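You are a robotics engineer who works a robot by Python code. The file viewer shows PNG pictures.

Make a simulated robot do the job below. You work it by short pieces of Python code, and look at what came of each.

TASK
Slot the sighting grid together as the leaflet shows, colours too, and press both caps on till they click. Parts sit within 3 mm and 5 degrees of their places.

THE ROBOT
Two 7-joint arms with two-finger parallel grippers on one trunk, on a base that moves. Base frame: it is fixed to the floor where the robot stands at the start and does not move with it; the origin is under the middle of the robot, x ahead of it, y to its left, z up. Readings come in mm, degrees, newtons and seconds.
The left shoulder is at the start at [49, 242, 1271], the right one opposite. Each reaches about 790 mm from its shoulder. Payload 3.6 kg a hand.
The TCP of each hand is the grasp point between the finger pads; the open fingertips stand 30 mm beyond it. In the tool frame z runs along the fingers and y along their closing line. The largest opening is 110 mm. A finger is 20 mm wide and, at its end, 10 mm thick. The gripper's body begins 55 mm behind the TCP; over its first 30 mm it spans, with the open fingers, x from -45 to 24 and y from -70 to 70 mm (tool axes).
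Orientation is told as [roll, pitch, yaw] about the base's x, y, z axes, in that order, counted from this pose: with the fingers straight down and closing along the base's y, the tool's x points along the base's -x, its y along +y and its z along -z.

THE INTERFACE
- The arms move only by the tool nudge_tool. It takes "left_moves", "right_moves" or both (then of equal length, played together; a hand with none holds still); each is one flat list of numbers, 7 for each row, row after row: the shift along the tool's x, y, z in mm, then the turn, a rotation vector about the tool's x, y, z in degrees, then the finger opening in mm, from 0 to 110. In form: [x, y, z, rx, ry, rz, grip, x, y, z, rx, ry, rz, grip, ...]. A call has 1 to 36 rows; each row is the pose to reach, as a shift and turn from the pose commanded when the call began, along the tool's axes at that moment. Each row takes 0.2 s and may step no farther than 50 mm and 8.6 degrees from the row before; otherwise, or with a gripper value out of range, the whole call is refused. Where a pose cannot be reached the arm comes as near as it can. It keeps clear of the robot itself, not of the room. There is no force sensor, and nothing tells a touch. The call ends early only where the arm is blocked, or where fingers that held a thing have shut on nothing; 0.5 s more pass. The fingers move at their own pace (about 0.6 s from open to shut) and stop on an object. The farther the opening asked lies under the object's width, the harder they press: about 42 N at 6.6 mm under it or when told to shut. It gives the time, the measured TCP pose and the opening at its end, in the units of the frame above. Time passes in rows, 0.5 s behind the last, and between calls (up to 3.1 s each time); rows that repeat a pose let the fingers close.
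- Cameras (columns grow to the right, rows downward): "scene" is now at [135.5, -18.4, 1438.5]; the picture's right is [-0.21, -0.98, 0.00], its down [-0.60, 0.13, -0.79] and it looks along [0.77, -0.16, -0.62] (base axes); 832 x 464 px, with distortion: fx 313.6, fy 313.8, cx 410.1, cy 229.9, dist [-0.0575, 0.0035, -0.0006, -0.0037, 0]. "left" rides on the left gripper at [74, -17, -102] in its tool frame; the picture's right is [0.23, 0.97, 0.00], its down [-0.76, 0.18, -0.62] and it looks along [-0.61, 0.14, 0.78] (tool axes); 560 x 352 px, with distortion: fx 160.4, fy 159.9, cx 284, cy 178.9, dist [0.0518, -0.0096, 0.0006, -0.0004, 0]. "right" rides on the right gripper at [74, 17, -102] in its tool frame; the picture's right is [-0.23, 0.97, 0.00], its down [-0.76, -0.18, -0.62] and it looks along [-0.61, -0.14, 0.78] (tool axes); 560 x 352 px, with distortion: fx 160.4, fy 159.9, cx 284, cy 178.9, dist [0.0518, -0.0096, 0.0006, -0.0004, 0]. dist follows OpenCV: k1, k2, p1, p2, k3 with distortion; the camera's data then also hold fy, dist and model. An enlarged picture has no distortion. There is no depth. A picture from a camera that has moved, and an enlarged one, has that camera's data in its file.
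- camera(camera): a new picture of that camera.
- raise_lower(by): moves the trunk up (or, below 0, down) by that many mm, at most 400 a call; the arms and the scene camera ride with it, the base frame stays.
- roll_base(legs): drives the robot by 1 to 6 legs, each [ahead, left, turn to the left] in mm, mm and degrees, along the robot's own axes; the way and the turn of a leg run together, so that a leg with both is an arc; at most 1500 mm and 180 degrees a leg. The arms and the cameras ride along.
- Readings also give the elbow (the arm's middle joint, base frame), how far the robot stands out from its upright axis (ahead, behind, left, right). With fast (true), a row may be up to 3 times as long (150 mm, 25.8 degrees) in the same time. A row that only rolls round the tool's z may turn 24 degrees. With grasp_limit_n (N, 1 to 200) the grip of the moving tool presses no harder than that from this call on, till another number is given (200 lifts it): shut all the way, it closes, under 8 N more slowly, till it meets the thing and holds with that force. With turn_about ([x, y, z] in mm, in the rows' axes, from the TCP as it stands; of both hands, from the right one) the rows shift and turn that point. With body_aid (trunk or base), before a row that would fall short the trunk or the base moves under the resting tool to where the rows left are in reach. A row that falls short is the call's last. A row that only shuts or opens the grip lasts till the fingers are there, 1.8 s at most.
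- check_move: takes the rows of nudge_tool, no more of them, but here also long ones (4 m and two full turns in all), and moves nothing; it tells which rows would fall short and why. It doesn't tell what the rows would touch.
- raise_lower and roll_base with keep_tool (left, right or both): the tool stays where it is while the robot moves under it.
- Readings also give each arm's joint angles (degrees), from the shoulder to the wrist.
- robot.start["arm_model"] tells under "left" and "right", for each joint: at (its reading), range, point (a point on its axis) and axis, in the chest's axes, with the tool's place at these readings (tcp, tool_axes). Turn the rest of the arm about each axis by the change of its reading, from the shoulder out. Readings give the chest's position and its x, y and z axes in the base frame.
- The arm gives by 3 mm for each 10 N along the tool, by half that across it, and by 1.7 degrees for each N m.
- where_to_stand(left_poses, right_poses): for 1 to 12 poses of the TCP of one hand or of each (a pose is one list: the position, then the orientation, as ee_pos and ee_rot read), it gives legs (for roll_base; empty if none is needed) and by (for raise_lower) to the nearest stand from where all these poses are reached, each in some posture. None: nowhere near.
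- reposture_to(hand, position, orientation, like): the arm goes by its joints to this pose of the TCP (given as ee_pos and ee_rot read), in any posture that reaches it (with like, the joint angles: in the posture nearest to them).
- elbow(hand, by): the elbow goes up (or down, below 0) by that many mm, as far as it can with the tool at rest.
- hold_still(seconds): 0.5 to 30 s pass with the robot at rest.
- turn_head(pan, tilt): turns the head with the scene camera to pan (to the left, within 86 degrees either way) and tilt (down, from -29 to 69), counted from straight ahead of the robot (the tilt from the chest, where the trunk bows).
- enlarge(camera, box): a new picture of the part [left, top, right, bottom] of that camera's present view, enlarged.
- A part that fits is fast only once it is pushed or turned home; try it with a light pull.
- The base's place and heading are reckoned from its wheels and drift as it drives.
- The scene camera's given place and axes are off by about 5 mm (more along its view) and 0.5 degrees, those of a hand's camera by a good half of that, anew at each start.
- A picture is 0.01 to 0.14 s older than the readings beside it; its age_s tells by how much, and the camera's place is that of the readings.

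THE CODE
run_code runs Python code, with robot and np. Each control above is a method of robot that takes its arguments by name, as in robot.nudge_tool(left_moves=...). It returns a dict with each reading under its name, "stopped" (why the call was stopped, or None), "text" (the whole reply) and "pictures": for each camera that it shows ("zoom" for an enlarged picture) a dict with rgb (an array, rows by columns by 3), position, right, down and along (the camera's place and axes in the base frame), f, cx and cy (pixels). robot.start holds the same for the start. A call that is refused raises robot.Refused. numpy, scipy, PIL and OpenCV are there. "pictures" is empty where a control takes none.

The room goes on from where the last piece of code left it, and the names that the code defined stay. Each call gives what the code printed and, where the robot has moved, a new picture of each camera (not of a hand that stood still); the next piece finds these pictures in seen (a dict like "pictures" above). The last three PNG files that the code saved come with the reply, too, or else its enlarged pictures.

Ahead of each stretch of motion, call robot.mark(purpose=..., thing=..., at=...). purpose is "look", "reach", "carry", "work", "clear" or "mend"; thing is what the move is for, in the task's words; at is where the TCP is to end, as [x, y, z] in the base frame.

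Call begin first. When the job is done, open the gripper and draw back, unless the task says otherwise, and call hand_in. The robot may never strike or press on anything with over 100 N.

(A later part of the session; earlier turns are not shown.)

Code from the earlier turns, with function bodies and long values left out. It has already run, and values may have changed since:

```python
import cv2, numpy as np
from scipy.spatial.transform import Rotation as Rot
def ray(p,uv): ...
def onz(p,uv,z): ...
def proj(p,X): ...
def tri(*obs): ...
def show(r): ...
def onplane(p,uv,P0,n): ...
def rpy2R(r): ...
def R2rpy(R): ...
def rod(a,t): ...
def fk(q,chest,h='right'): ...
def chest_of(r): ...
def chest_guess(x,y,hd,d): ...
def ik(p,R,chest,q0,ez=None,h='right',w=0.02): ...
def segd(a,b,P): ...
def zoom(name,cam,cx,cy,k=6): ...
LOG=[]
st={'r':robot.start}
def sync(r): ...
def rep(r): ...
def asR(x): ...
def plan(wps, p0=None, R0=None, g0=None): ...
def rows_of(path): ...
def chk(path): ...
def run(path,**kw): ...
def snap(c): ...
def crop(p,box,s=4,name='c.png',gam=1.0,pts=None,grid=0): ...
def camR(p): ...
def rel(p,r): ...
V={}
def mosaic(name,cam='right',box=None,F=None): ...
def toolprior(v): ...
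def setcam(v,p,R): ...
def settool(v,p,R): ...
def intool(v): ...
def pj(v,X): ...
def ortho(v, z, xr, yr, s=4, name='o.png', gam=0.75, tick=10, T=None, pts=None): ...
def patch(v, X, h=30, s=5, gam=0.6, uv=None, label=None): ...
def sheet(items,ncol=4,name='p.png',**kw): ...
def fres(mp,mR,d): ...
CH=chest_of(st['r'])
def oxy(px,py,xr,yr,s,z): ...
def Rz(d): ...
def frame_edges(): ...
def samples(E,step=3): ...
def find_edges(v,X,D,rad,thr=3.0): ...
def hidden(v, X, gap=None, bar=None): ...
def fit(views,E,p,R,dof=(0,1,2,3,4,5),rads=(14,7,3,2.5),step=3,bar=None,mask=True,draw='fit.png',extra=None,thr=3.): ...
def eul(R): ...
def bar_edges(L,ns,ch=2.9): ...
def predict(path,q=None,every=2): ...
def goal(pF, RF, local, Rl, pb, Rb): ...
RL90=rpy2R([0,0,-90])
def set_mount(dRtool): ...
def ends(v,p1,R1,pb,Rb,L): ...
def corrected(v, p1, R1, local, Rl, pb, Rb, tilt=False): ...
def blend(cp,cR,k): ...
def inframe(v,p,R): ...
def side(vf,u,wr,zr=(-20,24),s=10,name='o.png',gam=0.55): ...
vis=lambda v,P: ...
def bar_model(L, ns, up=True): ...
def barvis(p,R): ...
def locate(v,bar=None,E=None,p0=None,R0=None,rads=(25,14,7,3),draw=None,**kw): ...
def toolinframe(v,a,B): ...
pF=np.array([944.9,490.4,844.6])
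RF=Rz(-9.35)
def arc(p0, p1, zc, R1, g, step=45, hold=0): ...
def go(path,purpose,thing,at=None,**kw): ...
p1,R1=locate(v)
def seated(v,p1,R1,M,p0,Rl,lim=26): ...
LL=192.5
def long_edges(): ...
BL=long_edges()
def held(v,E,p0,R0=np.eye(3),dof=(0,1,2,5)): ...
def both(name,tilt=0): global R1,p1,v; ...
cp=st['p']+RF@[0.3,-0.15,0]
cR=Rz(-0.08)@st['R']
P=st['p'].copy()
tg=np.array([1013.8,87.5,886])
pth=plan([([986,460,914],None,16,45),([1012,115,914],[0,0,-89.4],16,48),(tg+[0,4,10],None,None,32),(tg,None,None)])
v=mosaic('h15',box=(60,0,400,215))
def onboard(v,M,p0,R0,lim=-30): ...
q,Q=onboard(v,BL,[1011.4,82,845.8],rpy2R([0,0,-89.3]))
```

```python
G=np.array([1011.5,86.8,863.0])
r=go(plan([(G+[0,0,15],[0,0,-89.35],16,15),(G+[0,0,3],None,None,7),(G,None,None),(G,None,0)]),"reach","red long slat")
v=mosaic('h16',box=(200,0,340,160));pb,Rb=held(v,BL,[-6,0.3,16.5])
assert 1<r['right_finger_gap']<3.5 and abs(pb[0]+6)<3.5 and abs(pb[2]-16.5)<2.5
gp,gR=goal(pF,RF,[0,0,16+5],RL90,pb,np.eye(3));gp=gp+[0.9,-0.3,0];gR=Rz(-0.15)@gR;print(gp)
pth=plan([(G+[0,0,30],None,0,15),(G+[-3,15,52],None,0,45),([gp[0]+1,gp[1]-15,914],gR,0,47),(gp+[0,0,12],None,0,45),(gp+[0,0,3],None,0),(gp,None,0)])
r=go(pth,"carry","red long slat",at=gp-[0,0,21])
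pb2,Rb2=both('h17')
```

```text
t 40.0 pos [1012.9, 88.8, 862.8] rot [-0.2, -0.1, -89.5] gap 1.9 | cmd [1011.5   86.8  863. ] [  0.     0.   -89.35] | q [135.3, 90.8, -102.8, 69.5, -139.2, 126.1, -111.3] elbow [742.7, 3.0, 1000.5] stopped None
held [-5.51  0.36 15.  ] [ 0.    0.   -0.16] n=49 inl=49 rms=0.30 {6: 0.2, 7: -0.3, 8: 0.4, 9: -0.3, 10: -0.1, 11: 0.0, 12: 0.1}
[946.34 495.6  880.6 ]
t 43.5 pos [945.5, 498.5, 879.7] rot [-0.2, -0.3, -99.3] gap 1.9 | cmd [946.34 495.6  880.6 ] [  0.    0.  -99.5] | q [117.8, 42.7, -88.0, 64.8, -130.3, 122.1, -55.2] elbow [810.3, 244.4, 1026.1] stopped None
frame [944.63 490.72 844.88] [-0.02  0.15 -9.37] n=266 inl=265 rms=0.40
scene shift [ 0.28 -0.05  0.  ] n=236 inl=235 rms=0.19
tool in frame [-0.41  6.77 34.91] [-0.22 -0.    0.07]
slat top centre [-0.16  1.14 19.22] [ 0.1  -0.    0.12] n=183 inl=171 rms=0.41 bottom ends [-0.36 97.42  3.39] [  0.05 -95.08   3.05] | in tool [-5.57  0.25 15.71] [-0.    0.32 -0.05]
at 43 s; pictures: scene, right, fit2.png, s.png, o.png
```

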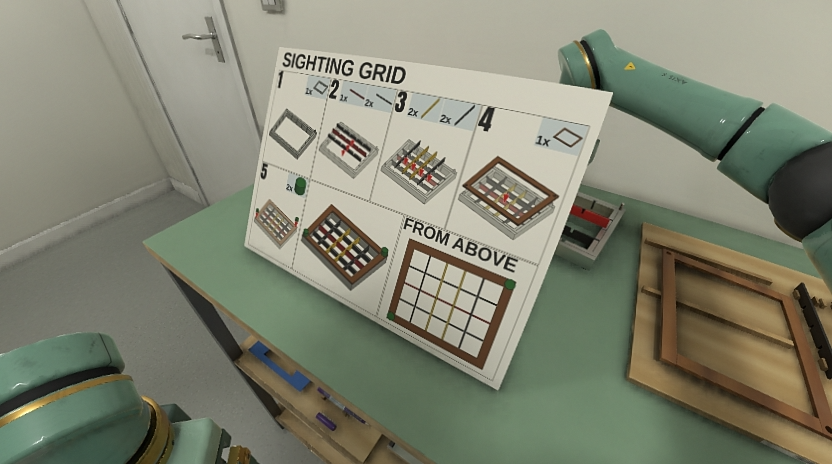

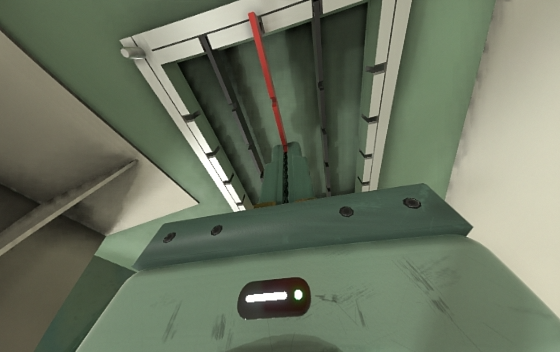

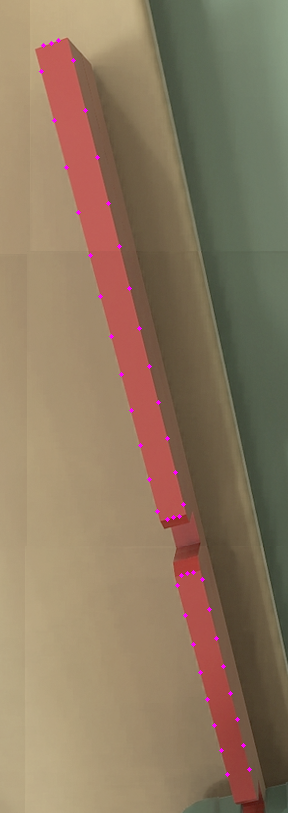

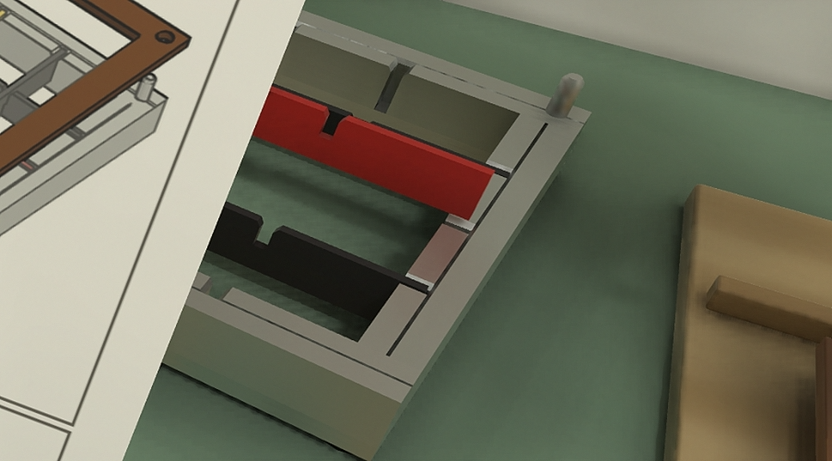

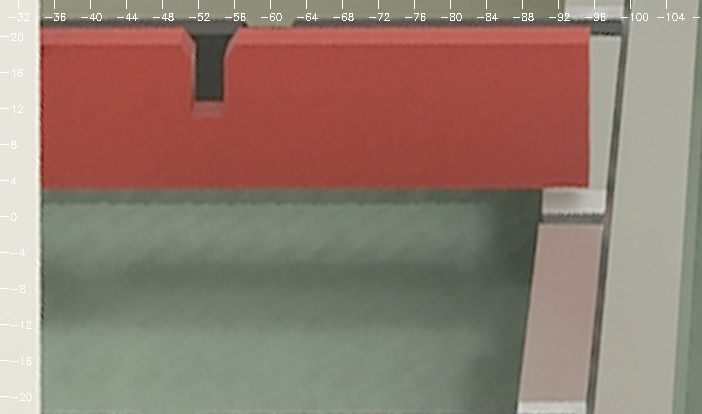

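```python
cp=st['p']+RF@[0.15,-0.85,0];cR=Rz(-0.08)@st['R']
r=go(plan([(cp-[0,0,1],cR,0,3),(cp-[0,0,8],cR,0,2.4),([cp[0],cp[1],860.0],cR,0,4.3)]),"work","red long slat")
pb=pb2;pb2,Rb2=both('h18')
```

```text
t 45.1 pos [944.9, 495.3, 860.3] rot [-0.1, -0.2, -99.3] gap 1.9 | cmd [946.35 494.74 860.  ] [  0.     0.   -99.58] | q [115.2, 43.6, -87.1, 66.4, -130.2, 119.5, -53.1] elbow [811.9, 241.7, 1015.2] stopped None
frame [944.48 489.26 844.18] [ 0.04  0.09 -9.32] n=220 inl=216 rms=0.42
scene shift [ 0.27 -0.06  0.  ] n=251 inl=251 rms=0.19
tool in frame [-0.58  5.17 15.94] [-0.22 -0.03  0.04]
slat top centre [-0.36 -0.68 -0.09] [-0.02 -0.03  0.05] n=158 inl=154 rms=0.41 bottom ends [ -0.43  95.57 -16.12] [ -0.28 -96.93 -16.07] | in tool [-5.79  0.21 16.06] [-0.    0.21 -0.  ]
at 45 s; pictures: scene, right, s.png, o.png
```

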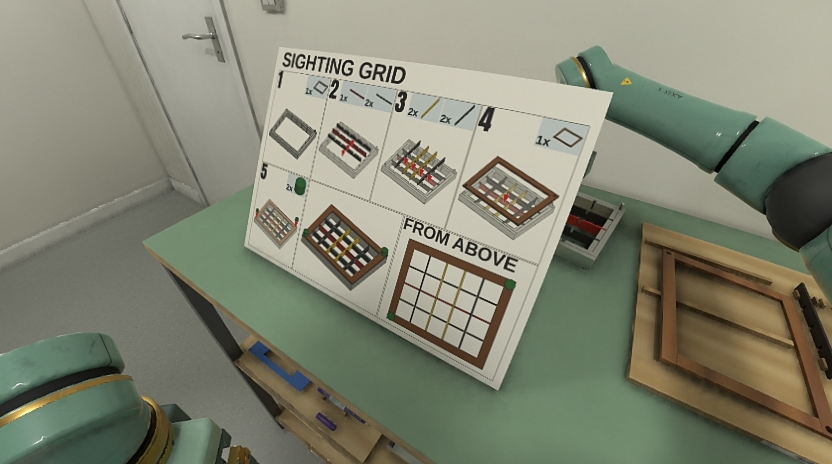

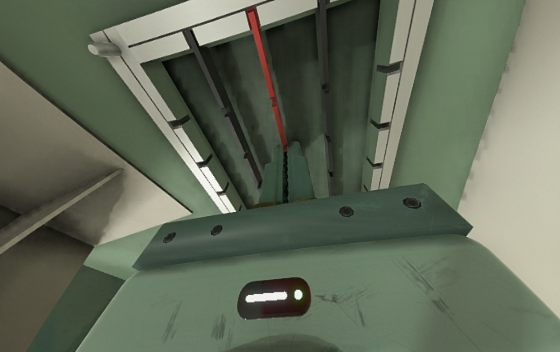

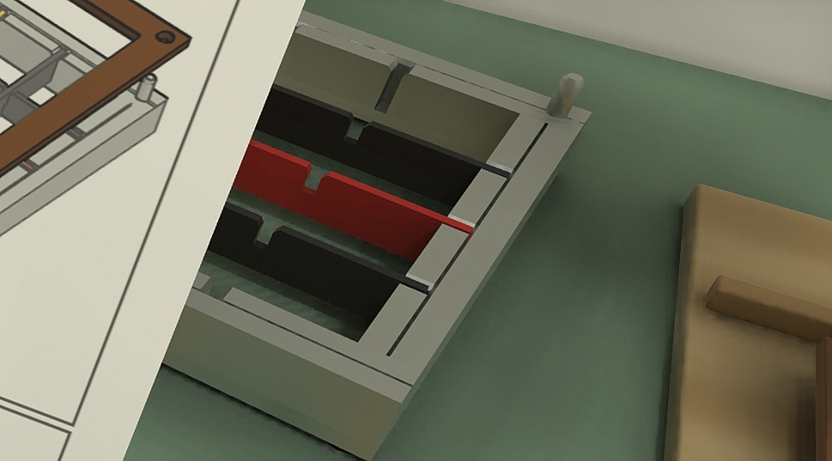

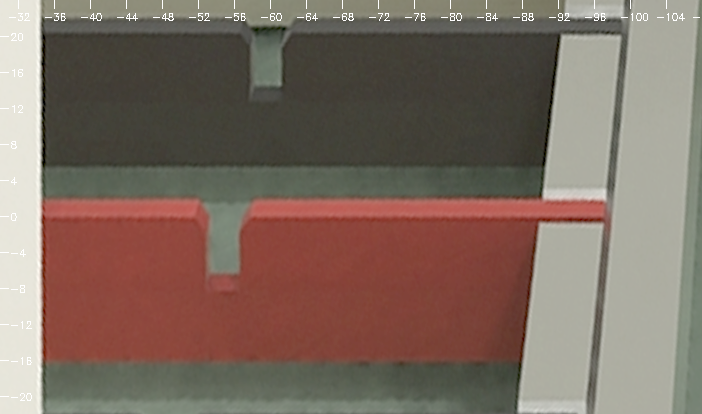

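```python
RE=[]
for s in(-1,1): RE+=[([88*s,-103,0],[88*s,103,0]),([-85,106*s,0],[85,106*s,0]),([72*s,-87,0],[72*s,87,0]),([-69,90*s,0],[69,90*s,0])]
R0=Rot.from_euler('x',3.0,degrees=True).as_matrix()@Rz(90.5)
for n in('h2','h3','h5'):
    pR,RR,info=fit([V[n]],RE,[827,219,839],R0,rads=(14,9,5,3,2),draw='fit.png' if n=='h2' else None,bar=(97,18) if n=='h5' else None,thr=2)
    print(n,pR,eul(RR@Rz(-90)),info,[ (pR+RR@[a,b,0]).round(1) for a in(-88,88) for b in(-106,106)])
LS=156.5
BS=[([-LS/2+1,y,0],[LS/2-1,y,0]) for y in(-1.5,1.5)]+[([x,-.7,0],[x,.7,0]) for x in(-LS/2,LS/2)]
for y in(120.3,71.1,46.5):
    q,Q,info=fit([V['h15']],BS,[885.6,y,848],rpy2R([0,0,-179.3]),dof=(0,1,2,5) if y>50 else (0,1,5),rads=(4,3,2),thr=1.2,draw=None);print(q,R2rpy(Q),info)
crop(V['h15'],(0,350,1700,1100),0.75,'c.png',0.7);
```

```text
h2 [826.9  221.65 839.76] [2.93 0.18 0.51] n=378 inl=334 rms=0.47 [array([933.7, 134.7, 834.9]), array([721.7, 132.8, 835.6]), array([932.1, 310.5, 843.9]), array([720.1, 308.6, 844.6])]
h3 [827.27 222.07 839.25] [2.98 0.09 0.53] n=206 inl=205 rms=0.35 [array([934.1, 135.2, 834.5]), array([722.1, 133.2, 834.8]), array([932.5, 310.9, 843.7]), array([720.5, 309. , 844. ])]
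h5 [827.4  220.82 839.07] [3.09 0.32 0.45] n=242 inl=223 rms=0.53 [array([934.1, 133.8, 833.7]), array([722.1, 132.1, 834.9]), array([932.7, 309.5, 843.2]), array([720.7, 307.9, 844.4])]
[885.59 120.08 848.29] [   0.      0.   -179.24] n=108 inl=105 rms=0.24
[891.62  73.53 851.8 ] [   0.      0.   -179.23] n=102 inl=102 rms=0.08
[885.98  46.54 848.  ] [   0.      0.   -179.21] n=95 inl=95 rms=0.23
at 45 s; pictures: fit.png, c.png
```

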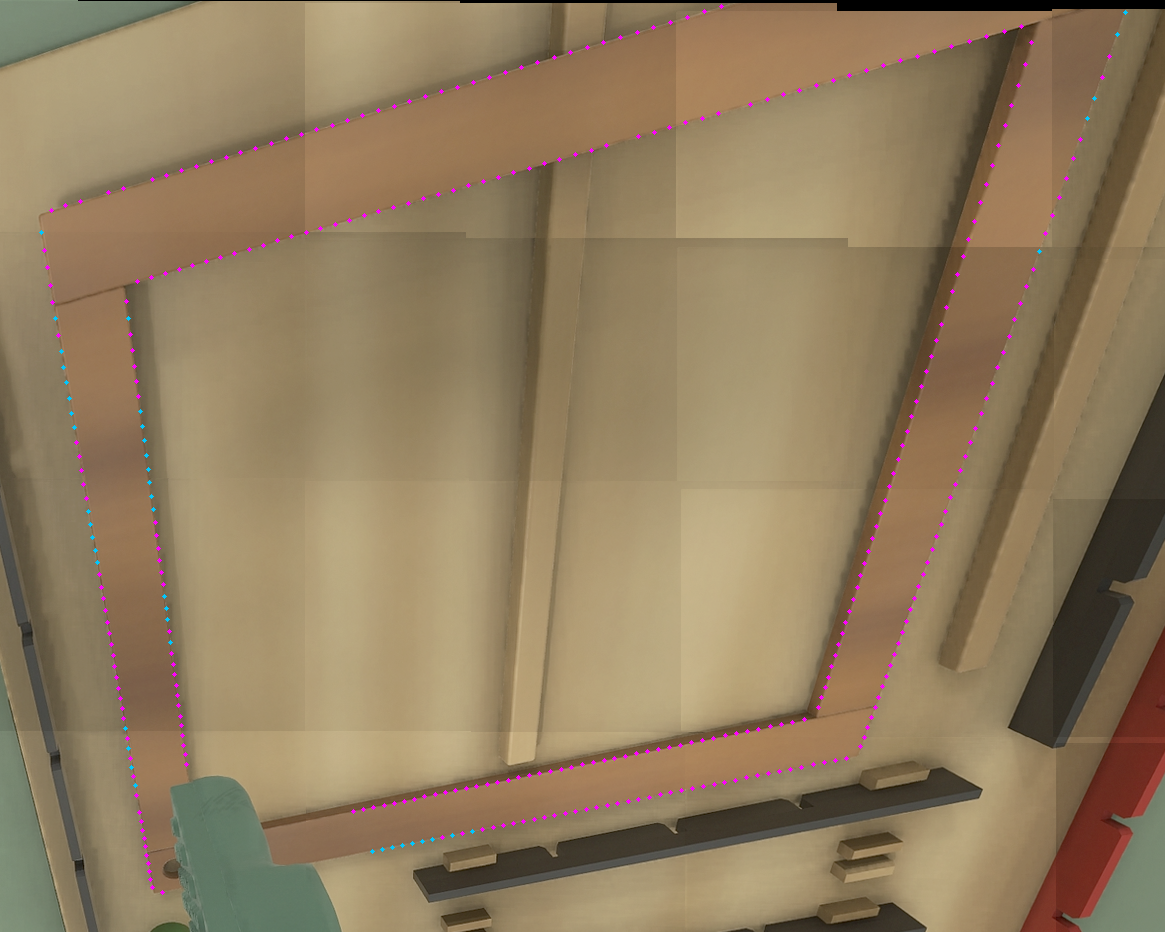

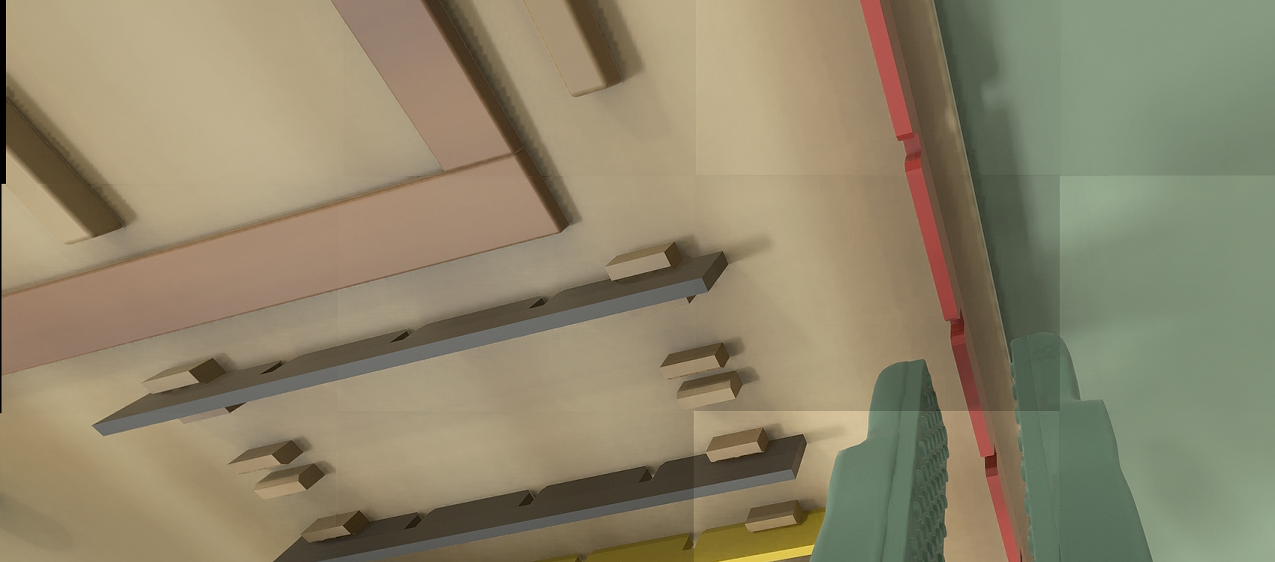

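```python
P=st['p'].copy()
r=go(plan([(P,None,16),(P+[0,0,30],None,16,15)]),"clear","red long slat")
tg=np.array([901.8,46.0,886])
pth=plan([([944,468,914],[0,0,-106],16,45),([904,72,914],[0,0,-176],16,46),(tg+[0,4,10],[0,0,-179.25],None,32),(tg+[0,0,2],None,None),(tg,None,None)])
predict(pth,every=3)
r=go(pth,"reach","first yellow cross slat",at=tg-[0,0,23])
v=mosaic('h19',box=(120,0,480,215));print(v['prior'][0],R2rpy(v['prior'][1]))
ortho(v,846.5,(800,1000),(-50,150),5);
```

```text
t 46.3 pos [945.8, 495.2, 888.6] rot [-0.1, -0.2, -99.3] gap 15.9 | cmd [946.35 494.74 890.  ] [  0.     0.   -99.58] | q [119.2, 43.1, -88.7, 65.1, -130.1, 123.0, -55.7] elbow [809.0, 245.5, 1031.5] stopped None
0 [ 122.   47.  -89.   70. -131.  127.  -51.] 0.0 elbow [ 812.  218. 1044.] leaf 164
3 [ 123.   71.  -87.   91. -134.  133.  -33.] 0.0 elbow [ 794.   93. 1027.] leaf 214
6 [ 126.   91.  -85.  101. -142.  141.  -27.] 0.0 elbow [ 739.   -2. 1005.] leaf 298
9 [ 122.  108.  -78.   99. -151.  149.  -29.] 0.0 elbow [673. -60. 990.] leaf 298
12 [ 127.  112.  -85.   98. -150.  143.  -26.] 0.0 elbow [656. -69. 976.] leaf 298
t 49.4 pos [904.2, 45.2, 888.4] rot [0.0, -0.1, -179.1] gap 15.9 | cmd [901.8  46.  886. ] [   0.      0.   -179.25] | q [108.0, 112.9, -73.6, 97.7, -133.9, 130.2, -17.2] elbow [648.2, -75.5, 1011.0] stopped None
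[902.96  44.82 887.99] [  -0.07   -0.19 -179.16]
at 49 s; pictures: scene, right, o.png
```

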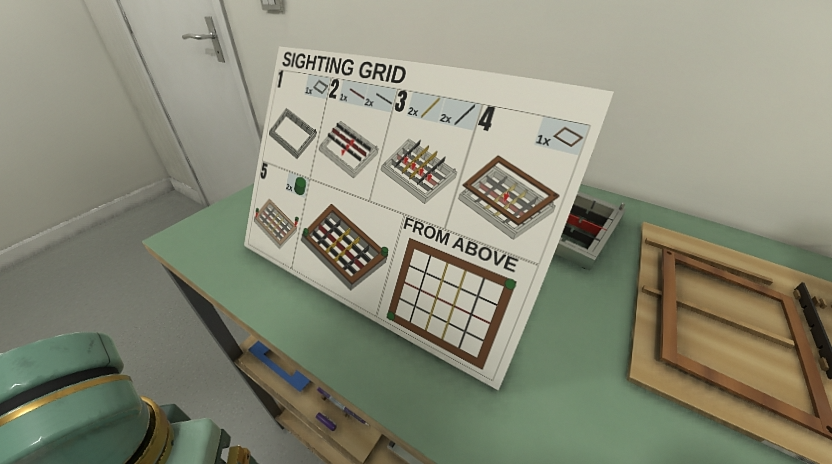

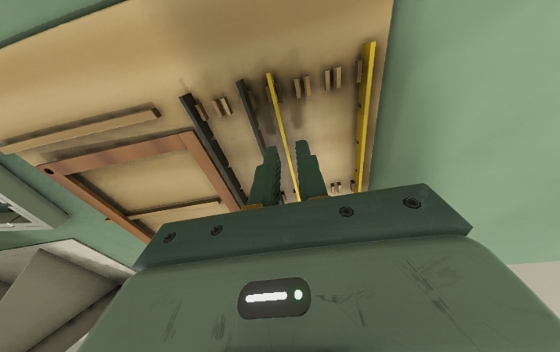

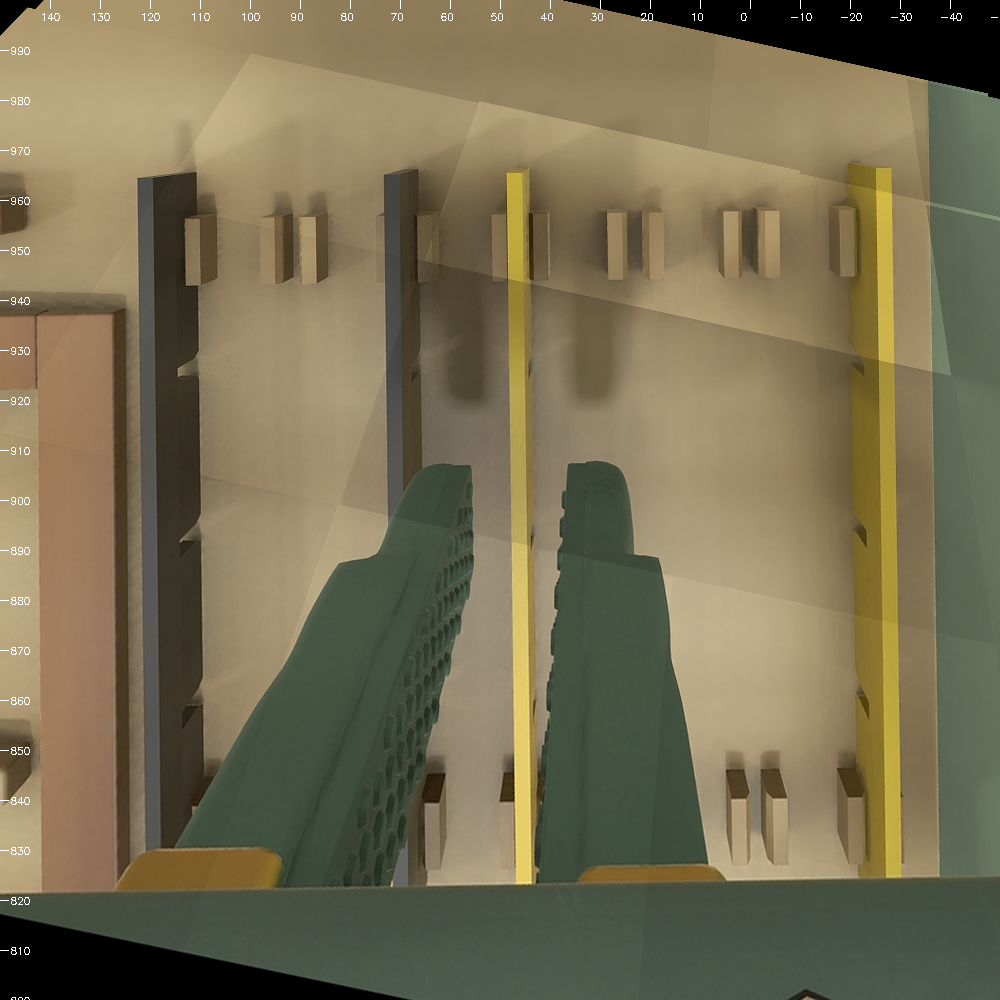

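```python
RL180=rpy2R([0,0,-180])
BSH=[([22,y,0],[LS/2-1,y,0]) for y in(-1.5,1.5)]+[([LS/2,-.7,0],[LS/2,.7,0])]
def held_short(v,x0=-16,z0=16.5):
    # the grip always centres a slat at y=0.22 in the tool; that fixes its depth
    w=intool(v);best=None
    for dx in np.arange(-4,4.1,0.5):
        p,R,info=fit([w],BSH,[x0+dx,0.22,z0],np.eye(3),dof=(0,2,5),rads=(6,4,2.5),draw=None,thr=1.5,step=2)
        obs,e=fit.last;sc=(np.exp(-(e/1.0)**2)*np.where(obs[0][4]==2,10,1)).sum()-0.01*abs(dx)
        if best is None or sc>best[0]: best=(sc,p,R)
    p,R,info=fit([w],BSH,best[1],best[2],dof=(0,2,5),rads=(2.5,),draw='fit2.png',thr=1.5,step=2)
    obs,e=fit.last;print('held',p,eul(R),info,{int(i):round(float(e[obs[0][4]==i].mean()),1) for i in set(obs[0][4])});return p,R
def grab_short(G,name,thing,z0=16.5):
    r=go(plan([(G+[0,0,14],None,None,15),(G+[0,0,3],None,None,7),(G,None,None),(G,None,0)]),"reach",thing)
    v=mosaic(name,box=(220,30,330,160));pb,Rb=held_short(v,z0=z0)
    assert 1<r['right_finger_gap']<3.5 and abs(pb[0]+17)<4 and abs(pb[2]-z0)<3
    return pb
def check_short(name,pb,w):
    global p1,R1,v
    v=mosaic(name,box=(110,0,470,215))
    p1,R1=locate(v,(60,pb[2]),draw='fit.png');tp,tR=v['tool'];tp=R1.T@(tp-p1);tR=R1.T@tR
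    pb,Rb=held_short(v,pb[0],pb[2]);q=tp+tR@pb
    print('tool',tp,eul(tR@RL180.T),'| slat top centre',q,'bottom ends',q+tR@[LS/2,0,16],q+tR@[-LS/2,0,16],'target w',w)
    return pb,q,eul(tR@RL180.T)
def carry_short(G,pb,w,thing,off=(0.9,-0.3,0),dyaw=-0.15):
    gp,gR=goal(pF,RF,[0,w,16+5.5],RL180,pb,np.eye(3));gp=gp+off;gR=Rz(dyaw)@gR
    pth=plan([(G+[0,0,30],None,0,15),(G+[2,15,52],None,0,45),([gp[0]-2,gp[1]-18,914],gR,0,47),(gp+[0,-2,14],None,0,45),(gp+[0,0,5],None,0),(gp+[0,0,1.5],None,0),(gp,None,0)])
    predict(pth,every=20)
    return go(pth,"carry",thing,at=gp-[0,0,21.5])
G=np.array([902.8,46.5,862.6])
pb=grab_short(G,'h20',"first yellow cross slat")
r=carry_short(G,pb,18-0.3,"first yellow cross slat")
pb,q,e_=check_short('h21',pb,17.7)
```

```text
t 51.0 pos [902.9, 46.0, 863.6] rot [0.0, -0.2, -179.1] gap 2.2 | cmd [902.8  46.5 862.6] [   0.      0.   -179.25] | q [110.4, 113.5, -79.3, 98.9, -131.7, 124.7, -13.5] elbow [646.1, -74.7, 1000.2] stopped None
held [-15.97   0.22  14.92] [0.   0.   0.12] n=43 inl=43 rms=0.28 {0: 0.2, 1: -0.3, 2: 0.0}
0 [ 109.  113.  -76.   99. -133.  127.  -15.] 0.0 elbow [ 647.  -75. 1007.] leaf 298
16 [ 108.   37.  -66.   56. -155.  136.   20.] 0.0 elbow [808. 274. 995.] leaf 161
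t 54.7 pos [963.3, 507.0, 880.7] rot [0.2, 0.1, 170.6] gap 2.2 | cmd [964.47 505.19 881.02] [  0.    0.  170.5] | q [113.8, 38.6, -78.9, 56.5, -141.0, 127.8, 26.7] elbow [809.4, 266.4, 1012.6] stopped None
frame [945.62 489.33 844.78] [ 0.04  0.01 -9.34] n=290 inl=290 rms=0.39
held [-15.97   0.22  15.3 ] [0.   0.   0.07] n=45 inl=45 rms=0.33 {0: 0.2, 1: -0.3, 2: 0.0}
tool [14.55 19.96 36.3 ] [-0.22 -0.15 -0.04] | slat top centre [-1.38 19.7  20.96] bottom ends [76.91 19.57  5.16] [-79.59  19.69   4.76] target w 17.7
at 55 s; pictures: scene, right, fit.png, fit2.png
```

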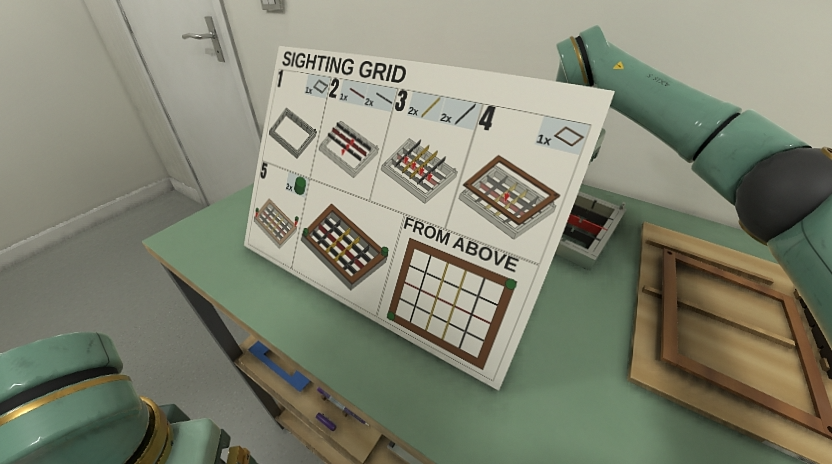

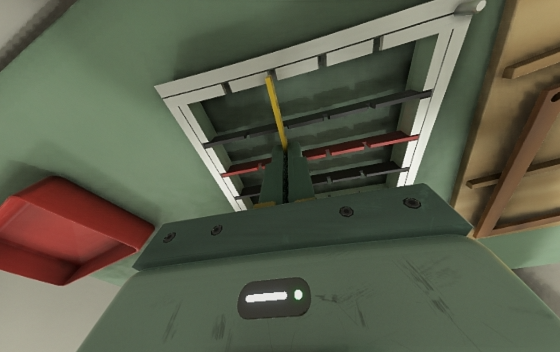

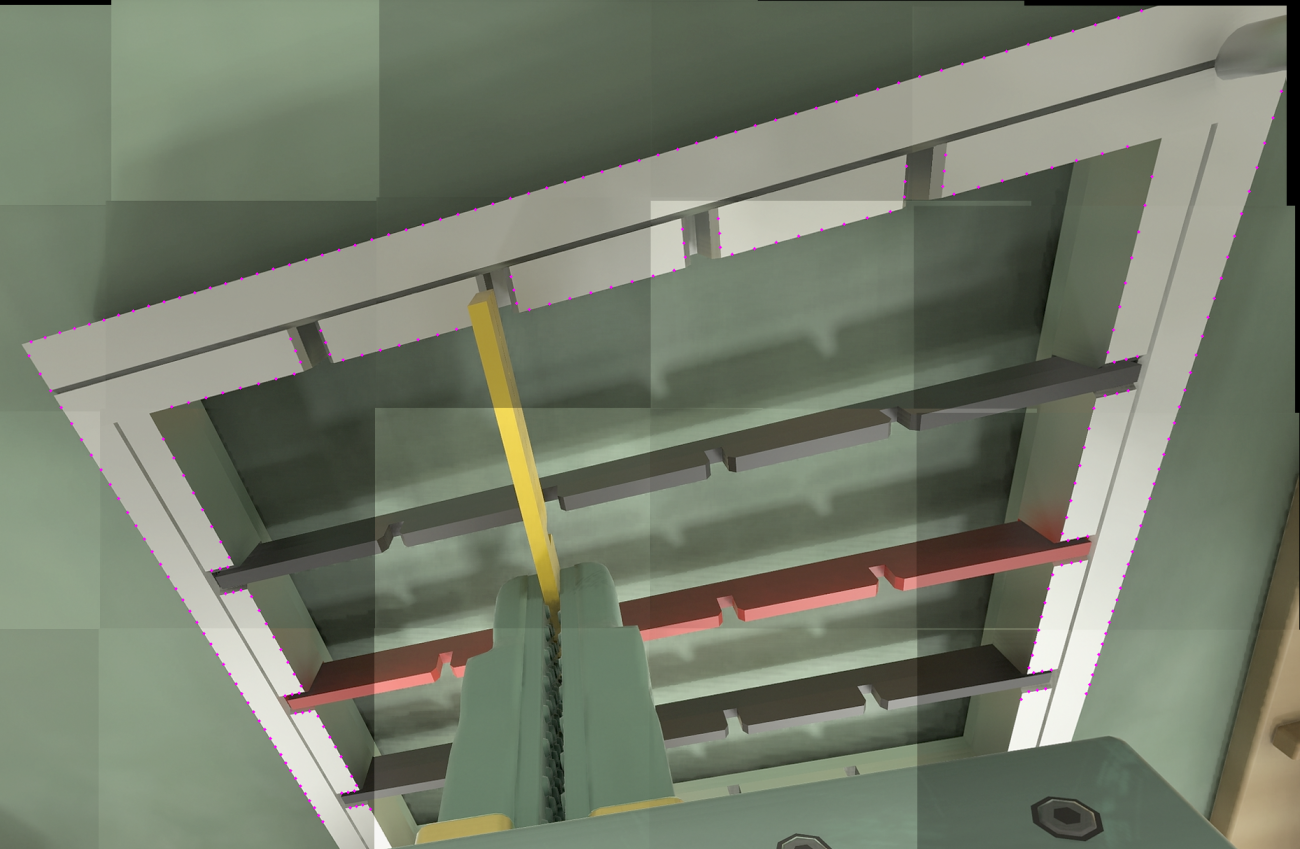

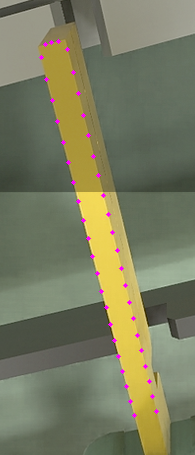

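```python
cp=st['p']+RF@[1.25,-1.5,-3];cR=st['R']
r=go(plan([(cp,cR,0,2)]),"carry","first yellow cross slat",at=cp-[0,0,18])
pb,q,e_=check_short('h22',pb,17.7)
ortho(inframe(v,p1,R1),-0.3,(-45,92),(-104,104),6,'o.png',tick=6);
```

```text
t 55.5 pos [964.2, 504.1, 878.4] rot [0.2, 0.1, 170.6] gap 2.2 | cmd [965.46 503.5  878.02] [  0.    0.  170.5] | q [113.4, 39.0, -78.8, 56.8, -141.0, 127.3, 26.9] elbow [807.4, 266.1, 1010.7] stopped None
frame [945.06 489.1  845.66] [ 0.08  0.03 -9.34] n=282 inl=282 rms=0.46
held [-13.24   0.22  15.23] [0.   0.   0.08] n=47 inl=46 rms=0.32 {0: 0.3, 1: -0.3, 2: 0.0}
tool [16.02 18.45 32.81] [-0.25 -0.16 -0.06] | slat top centre [ 2.82 18.18 17.55] bottom ends [81.11 18.04  1.77] [-75.39  18.19   1.33] target w 17.7
at 56 s; pictures: scene, right, fit.png, fit2.png, o.png
```

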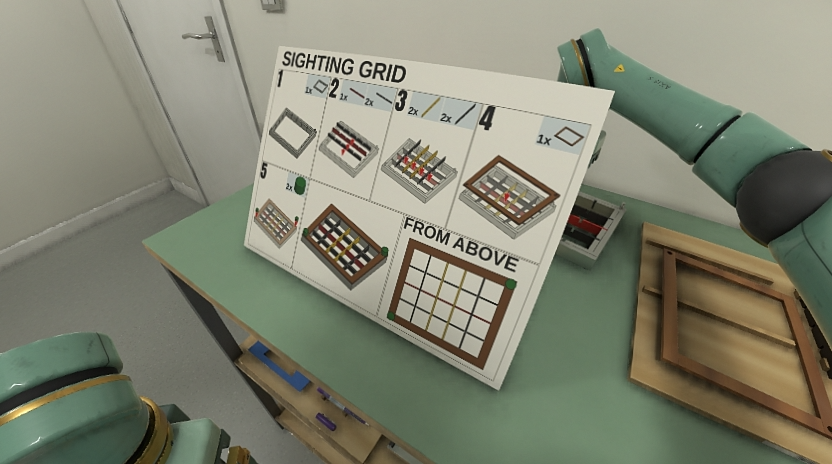

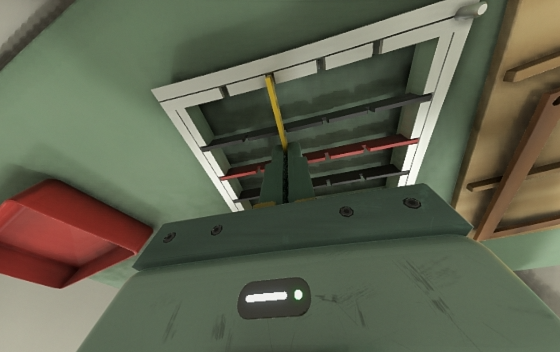

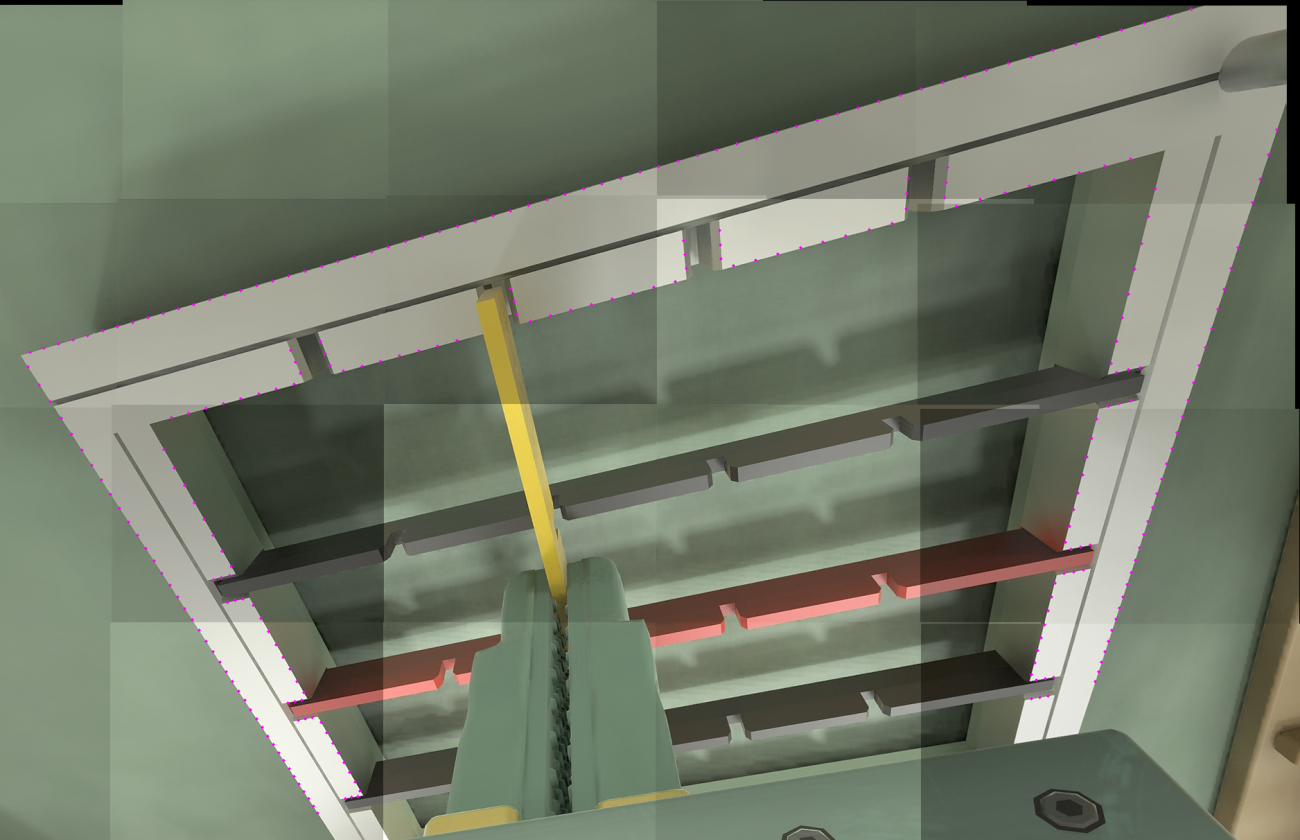

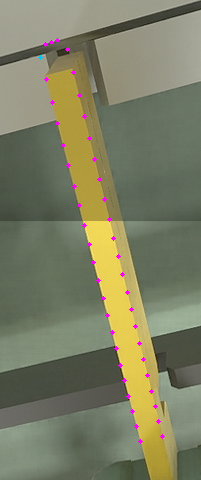

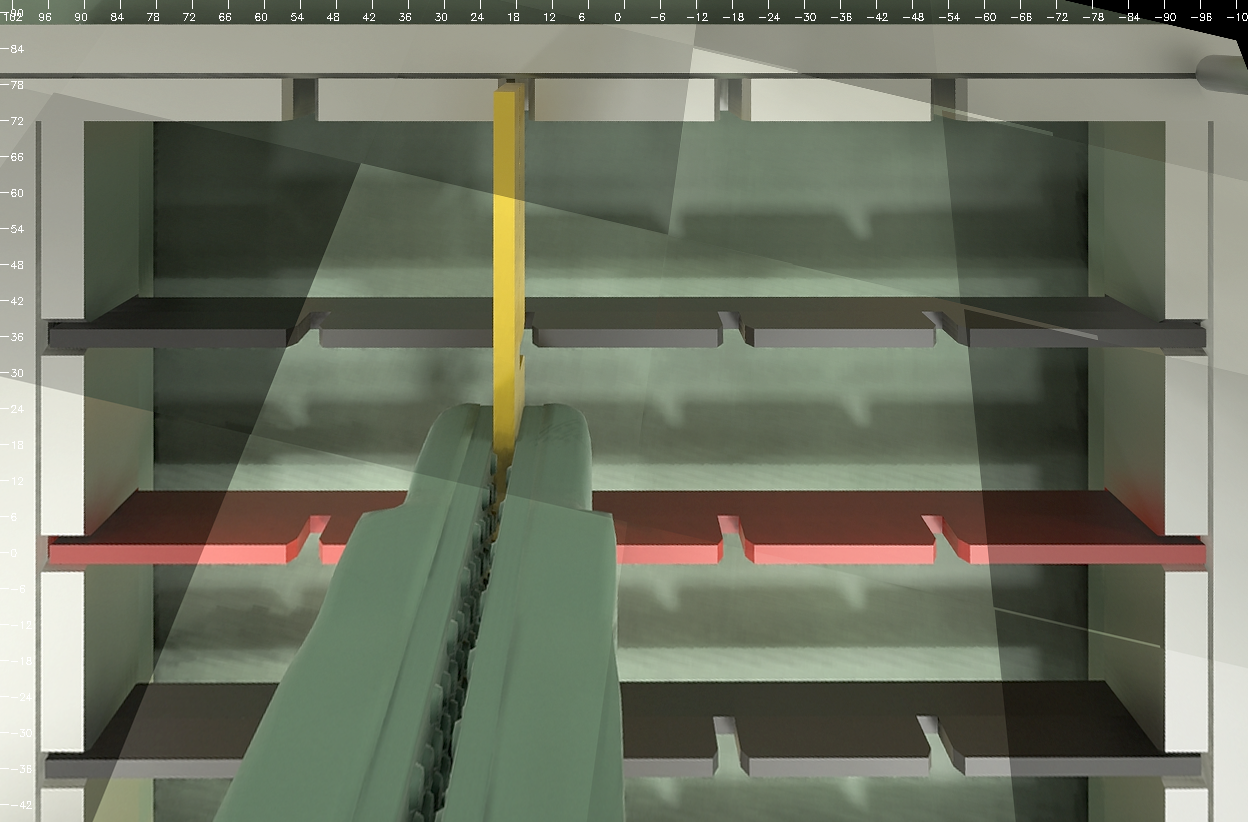

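```python
def held_short(v,x0=-16,z0=16.5,span=4):
    w=intool(v);best=None
    for dx in np.arange(-span,span+.1,0.5):
        p,R,info=fit([w],BSH,[x0+dx,0.22,z0],np.eye(3),dof=(0,2,5),rads=(6,4,2.5) if span else (4,2.5),draw=None,thr=1.5,step=2)
        obs,e=fit.last;sc=(np.exp(-(e/1.0)**2)*np.where(obs[0][4]==2,10,0.1)).sum()-0.3*p[0]
        if best is None or sc>best[0]: best=(sc,p,R)
    p,R,info=fit([w],BSH,best[1],best[2],dof=(0,2,5),rads=(2.5,),draw='fit2.png',thr=1.5,step=2)
    obs,e=fit.last;print('held',p,eul(R),info,{int(i):round(float(e[obs[0][4]==i].mean()),1) for i in set(obs[0][4])});return p,R
pb=np.array([-15.97,0.22,15.3])
cp=st['p']+RF@[-0.05,-0.35,0];cR=st['R']
r=go(plan([(cp-[0,0,12],cR,0,2.4),(cp-[0,0,18.0],cR,0,3)]),"work","first yellow cross slat")
pb2,q,e_=check_short('h23',pb,17.7)
ortho(inframe(v,p1,R1),-0.3,(-45,92),(-104,104),6,'o.png',tick=6);
```

```text
t 57.4 pos [964.3, 503.3, 860.8] rot [0.1, -0.1, 170.6] gap 2.2 | cmd [965.35 503.17 860.02] [  0.    0.  170.5] | q [111.0, 39.4, -77.7, 57.6, -140.5, 125.3, 28.4] elbow [810.2, 265.9, 1002.5] stopped None
frame [945.19 488.35 844.81] [ 0.12  0.16 -9.35] n=247 inl=247 rms=0.52
held [-15.93   0.22  14.98] [0.  0.  0.1] n=44 inl=44 rms=0.37 {0: 0.2, 1: -0.4, 2: 0.0}
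tool [15.65 17.87 16.06] [-0.18 -0.05 -0.06] | slat top centre [-0.27 17.62  1.07] bottom ends [ 78.    17.49 -14.87] [-78.5   17.65 -15.  ] target w 17.7
at 57 s; pictures: scene, right, fit.png, fit2.png, o.png
```

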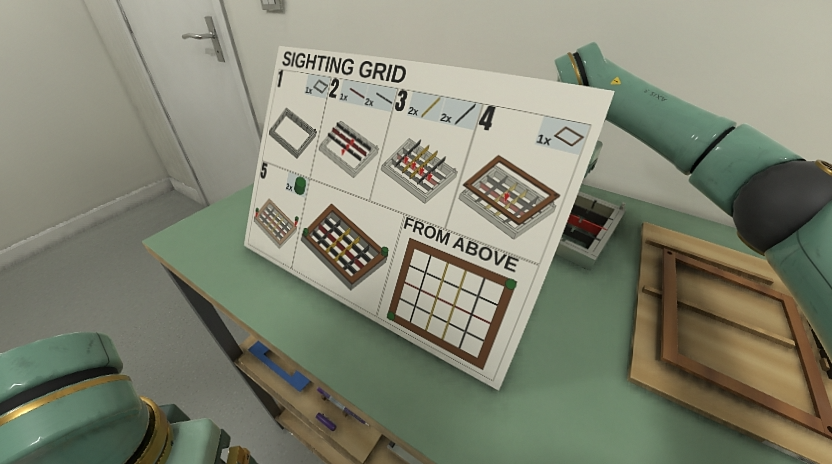

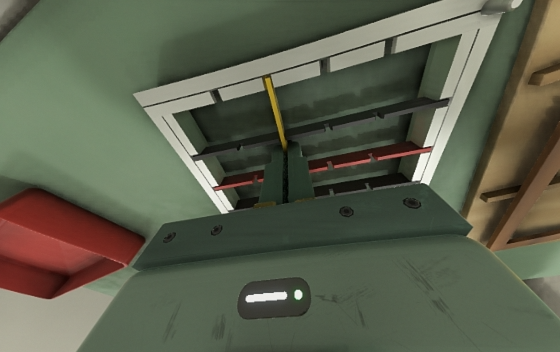

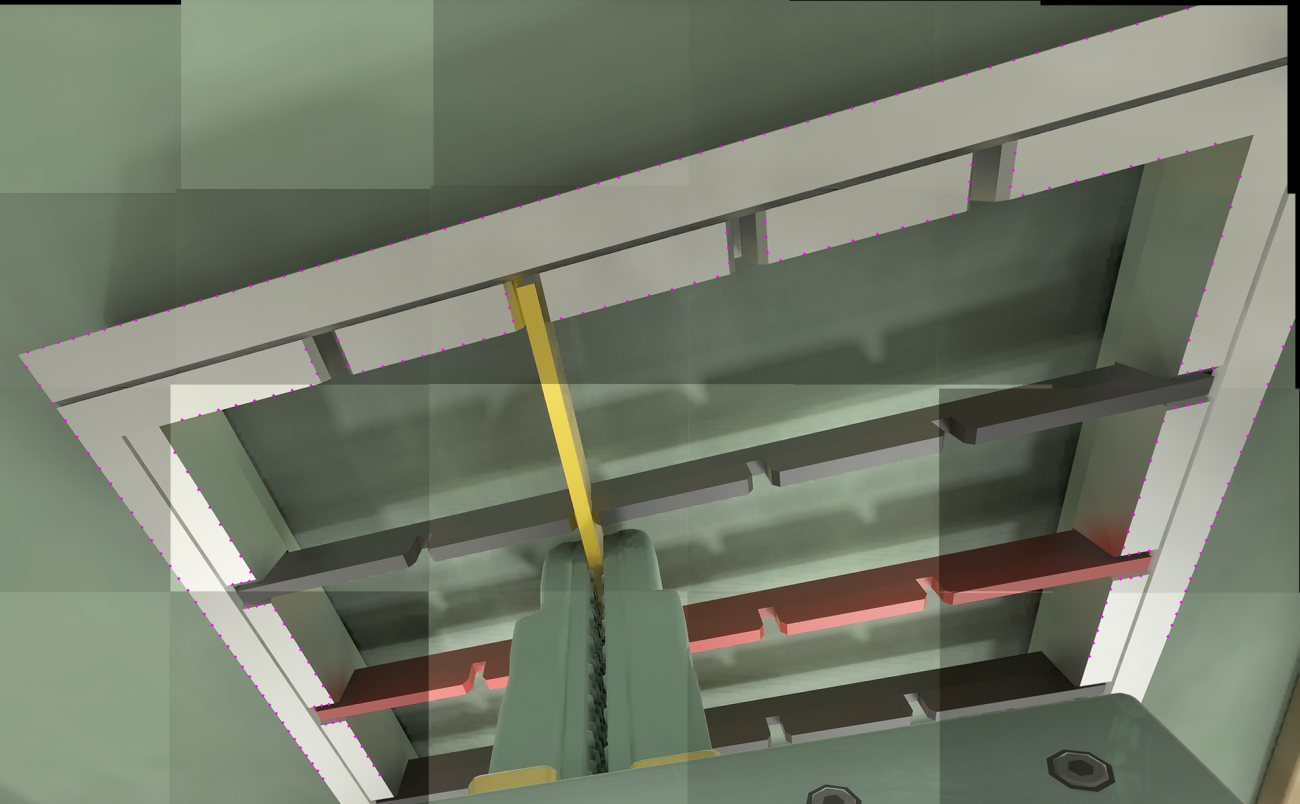

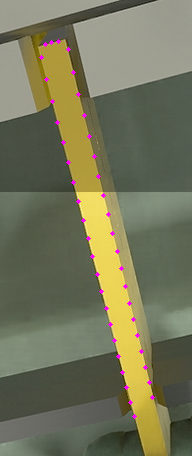

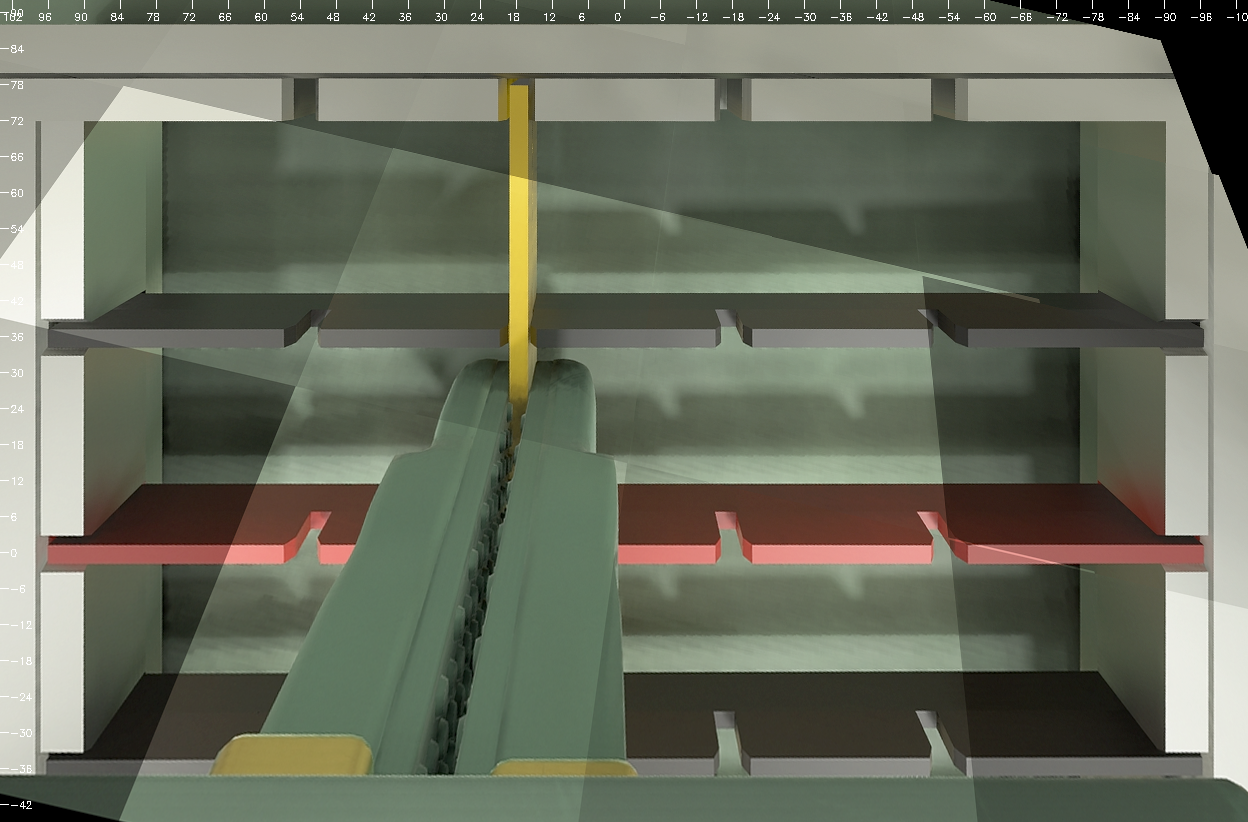

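```python
def release_and_fetch(tg,old,thing,name):
    global v
    P=st['p'].copy()
    go(plan([(P,None,16),(P+[0,0,30],None,16,15)]),"clear",old)
    tg=np.array(tg,float)
    pth=plan([([P[0]-3,P[1]-28,914],None,16,45),([tg[0]+3,tg[1]+26,914],[0,0,-179.35],16,48),(tg+[0,4,10],None,None,32),(tg+[0,0,2],None,None),(tg,None,None)])
    predict(pth,every=20)
    go(pth,"reach",thing,at=tg-[0,0,23])
    v=mosaic(name,box=(150,40,400,215));print('tool',v['prior'][0],R2rpy(v['prior'][1]))
def find_short(v,c):
    q,Q,info=max([fit([v],BS,np.array(c)+[dx,dy,0],rpy2R([0,0,-179.25]),dof=(0,1,5),rads=(6,3,2),thr=1.2,draw=None) for dx in(-1.5,0,1.5) for dy in(-2,-1,0,1,2)],key=lambda t:int(t[2].split('inl=')[1].split()[0])-float(t[2][-4:]))
    print('slat',q,R2rpy(Q),info,'grip point',q+Q@[16,-0.22,-16.5])
    ortho(v,c[2],(860,980),(c[1]-45,c[1]+45),6,pts=[(q+Q@[x,0,0])[:2] for x in(LS/2,16)]);return q+Q@[16,-0.22,-16.5]
release_and_fetch([903.5,-27,886],"first yellow cross slat","second yellow cross slat",'h24')
gq=find_short(v,[888.3,-27.8,846.8])
```

```text
t 58.6 pos [965.9, 503.2, 888.8] rot [0.2, -0.1, 170.6] gap 16.2 | cmd [965.35 503.17 890.02] [  0.    0.  170.5] | q [115.1, 38.6, -79.8, 55.6, -140.5, 128.5, 25.6] elbow [808.4, 268.7, 1019.0] stopped None
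0 [ 118.   44.  -81.   62. -140.  132.   25.] 0.0 elbow [ 812.  239. 1032.] leaf 168
13 [ 117.  116.  -78.   89. -145.  137.  -35.] 0.0 elbow [632. -82. 992.] leaf 298
t 61.7 pos [902.0, -27.8, 886.0] rot [0.3, 0.1, -179.3] gap 16.2 | cmd [903.5 -27.  886. ] [   0.      0.   -179.35] | q [104.5, 117.8, -72.7, 89.0, -132.4, 127.0, -28.5] elbow [625.0, -84.5, 1017.1] stopped None
tool [902.59 -28.02 886.4 ] [   0.24    0.1  -179.29]
slat [887.71 -27.78 846.8 ] [   0.      0.   -179.31] n=77 inl=77 rms=0.20 grip point [903.7  -27.36 863.3 ]
at 62 s; pictures: scene, right, o.png
```

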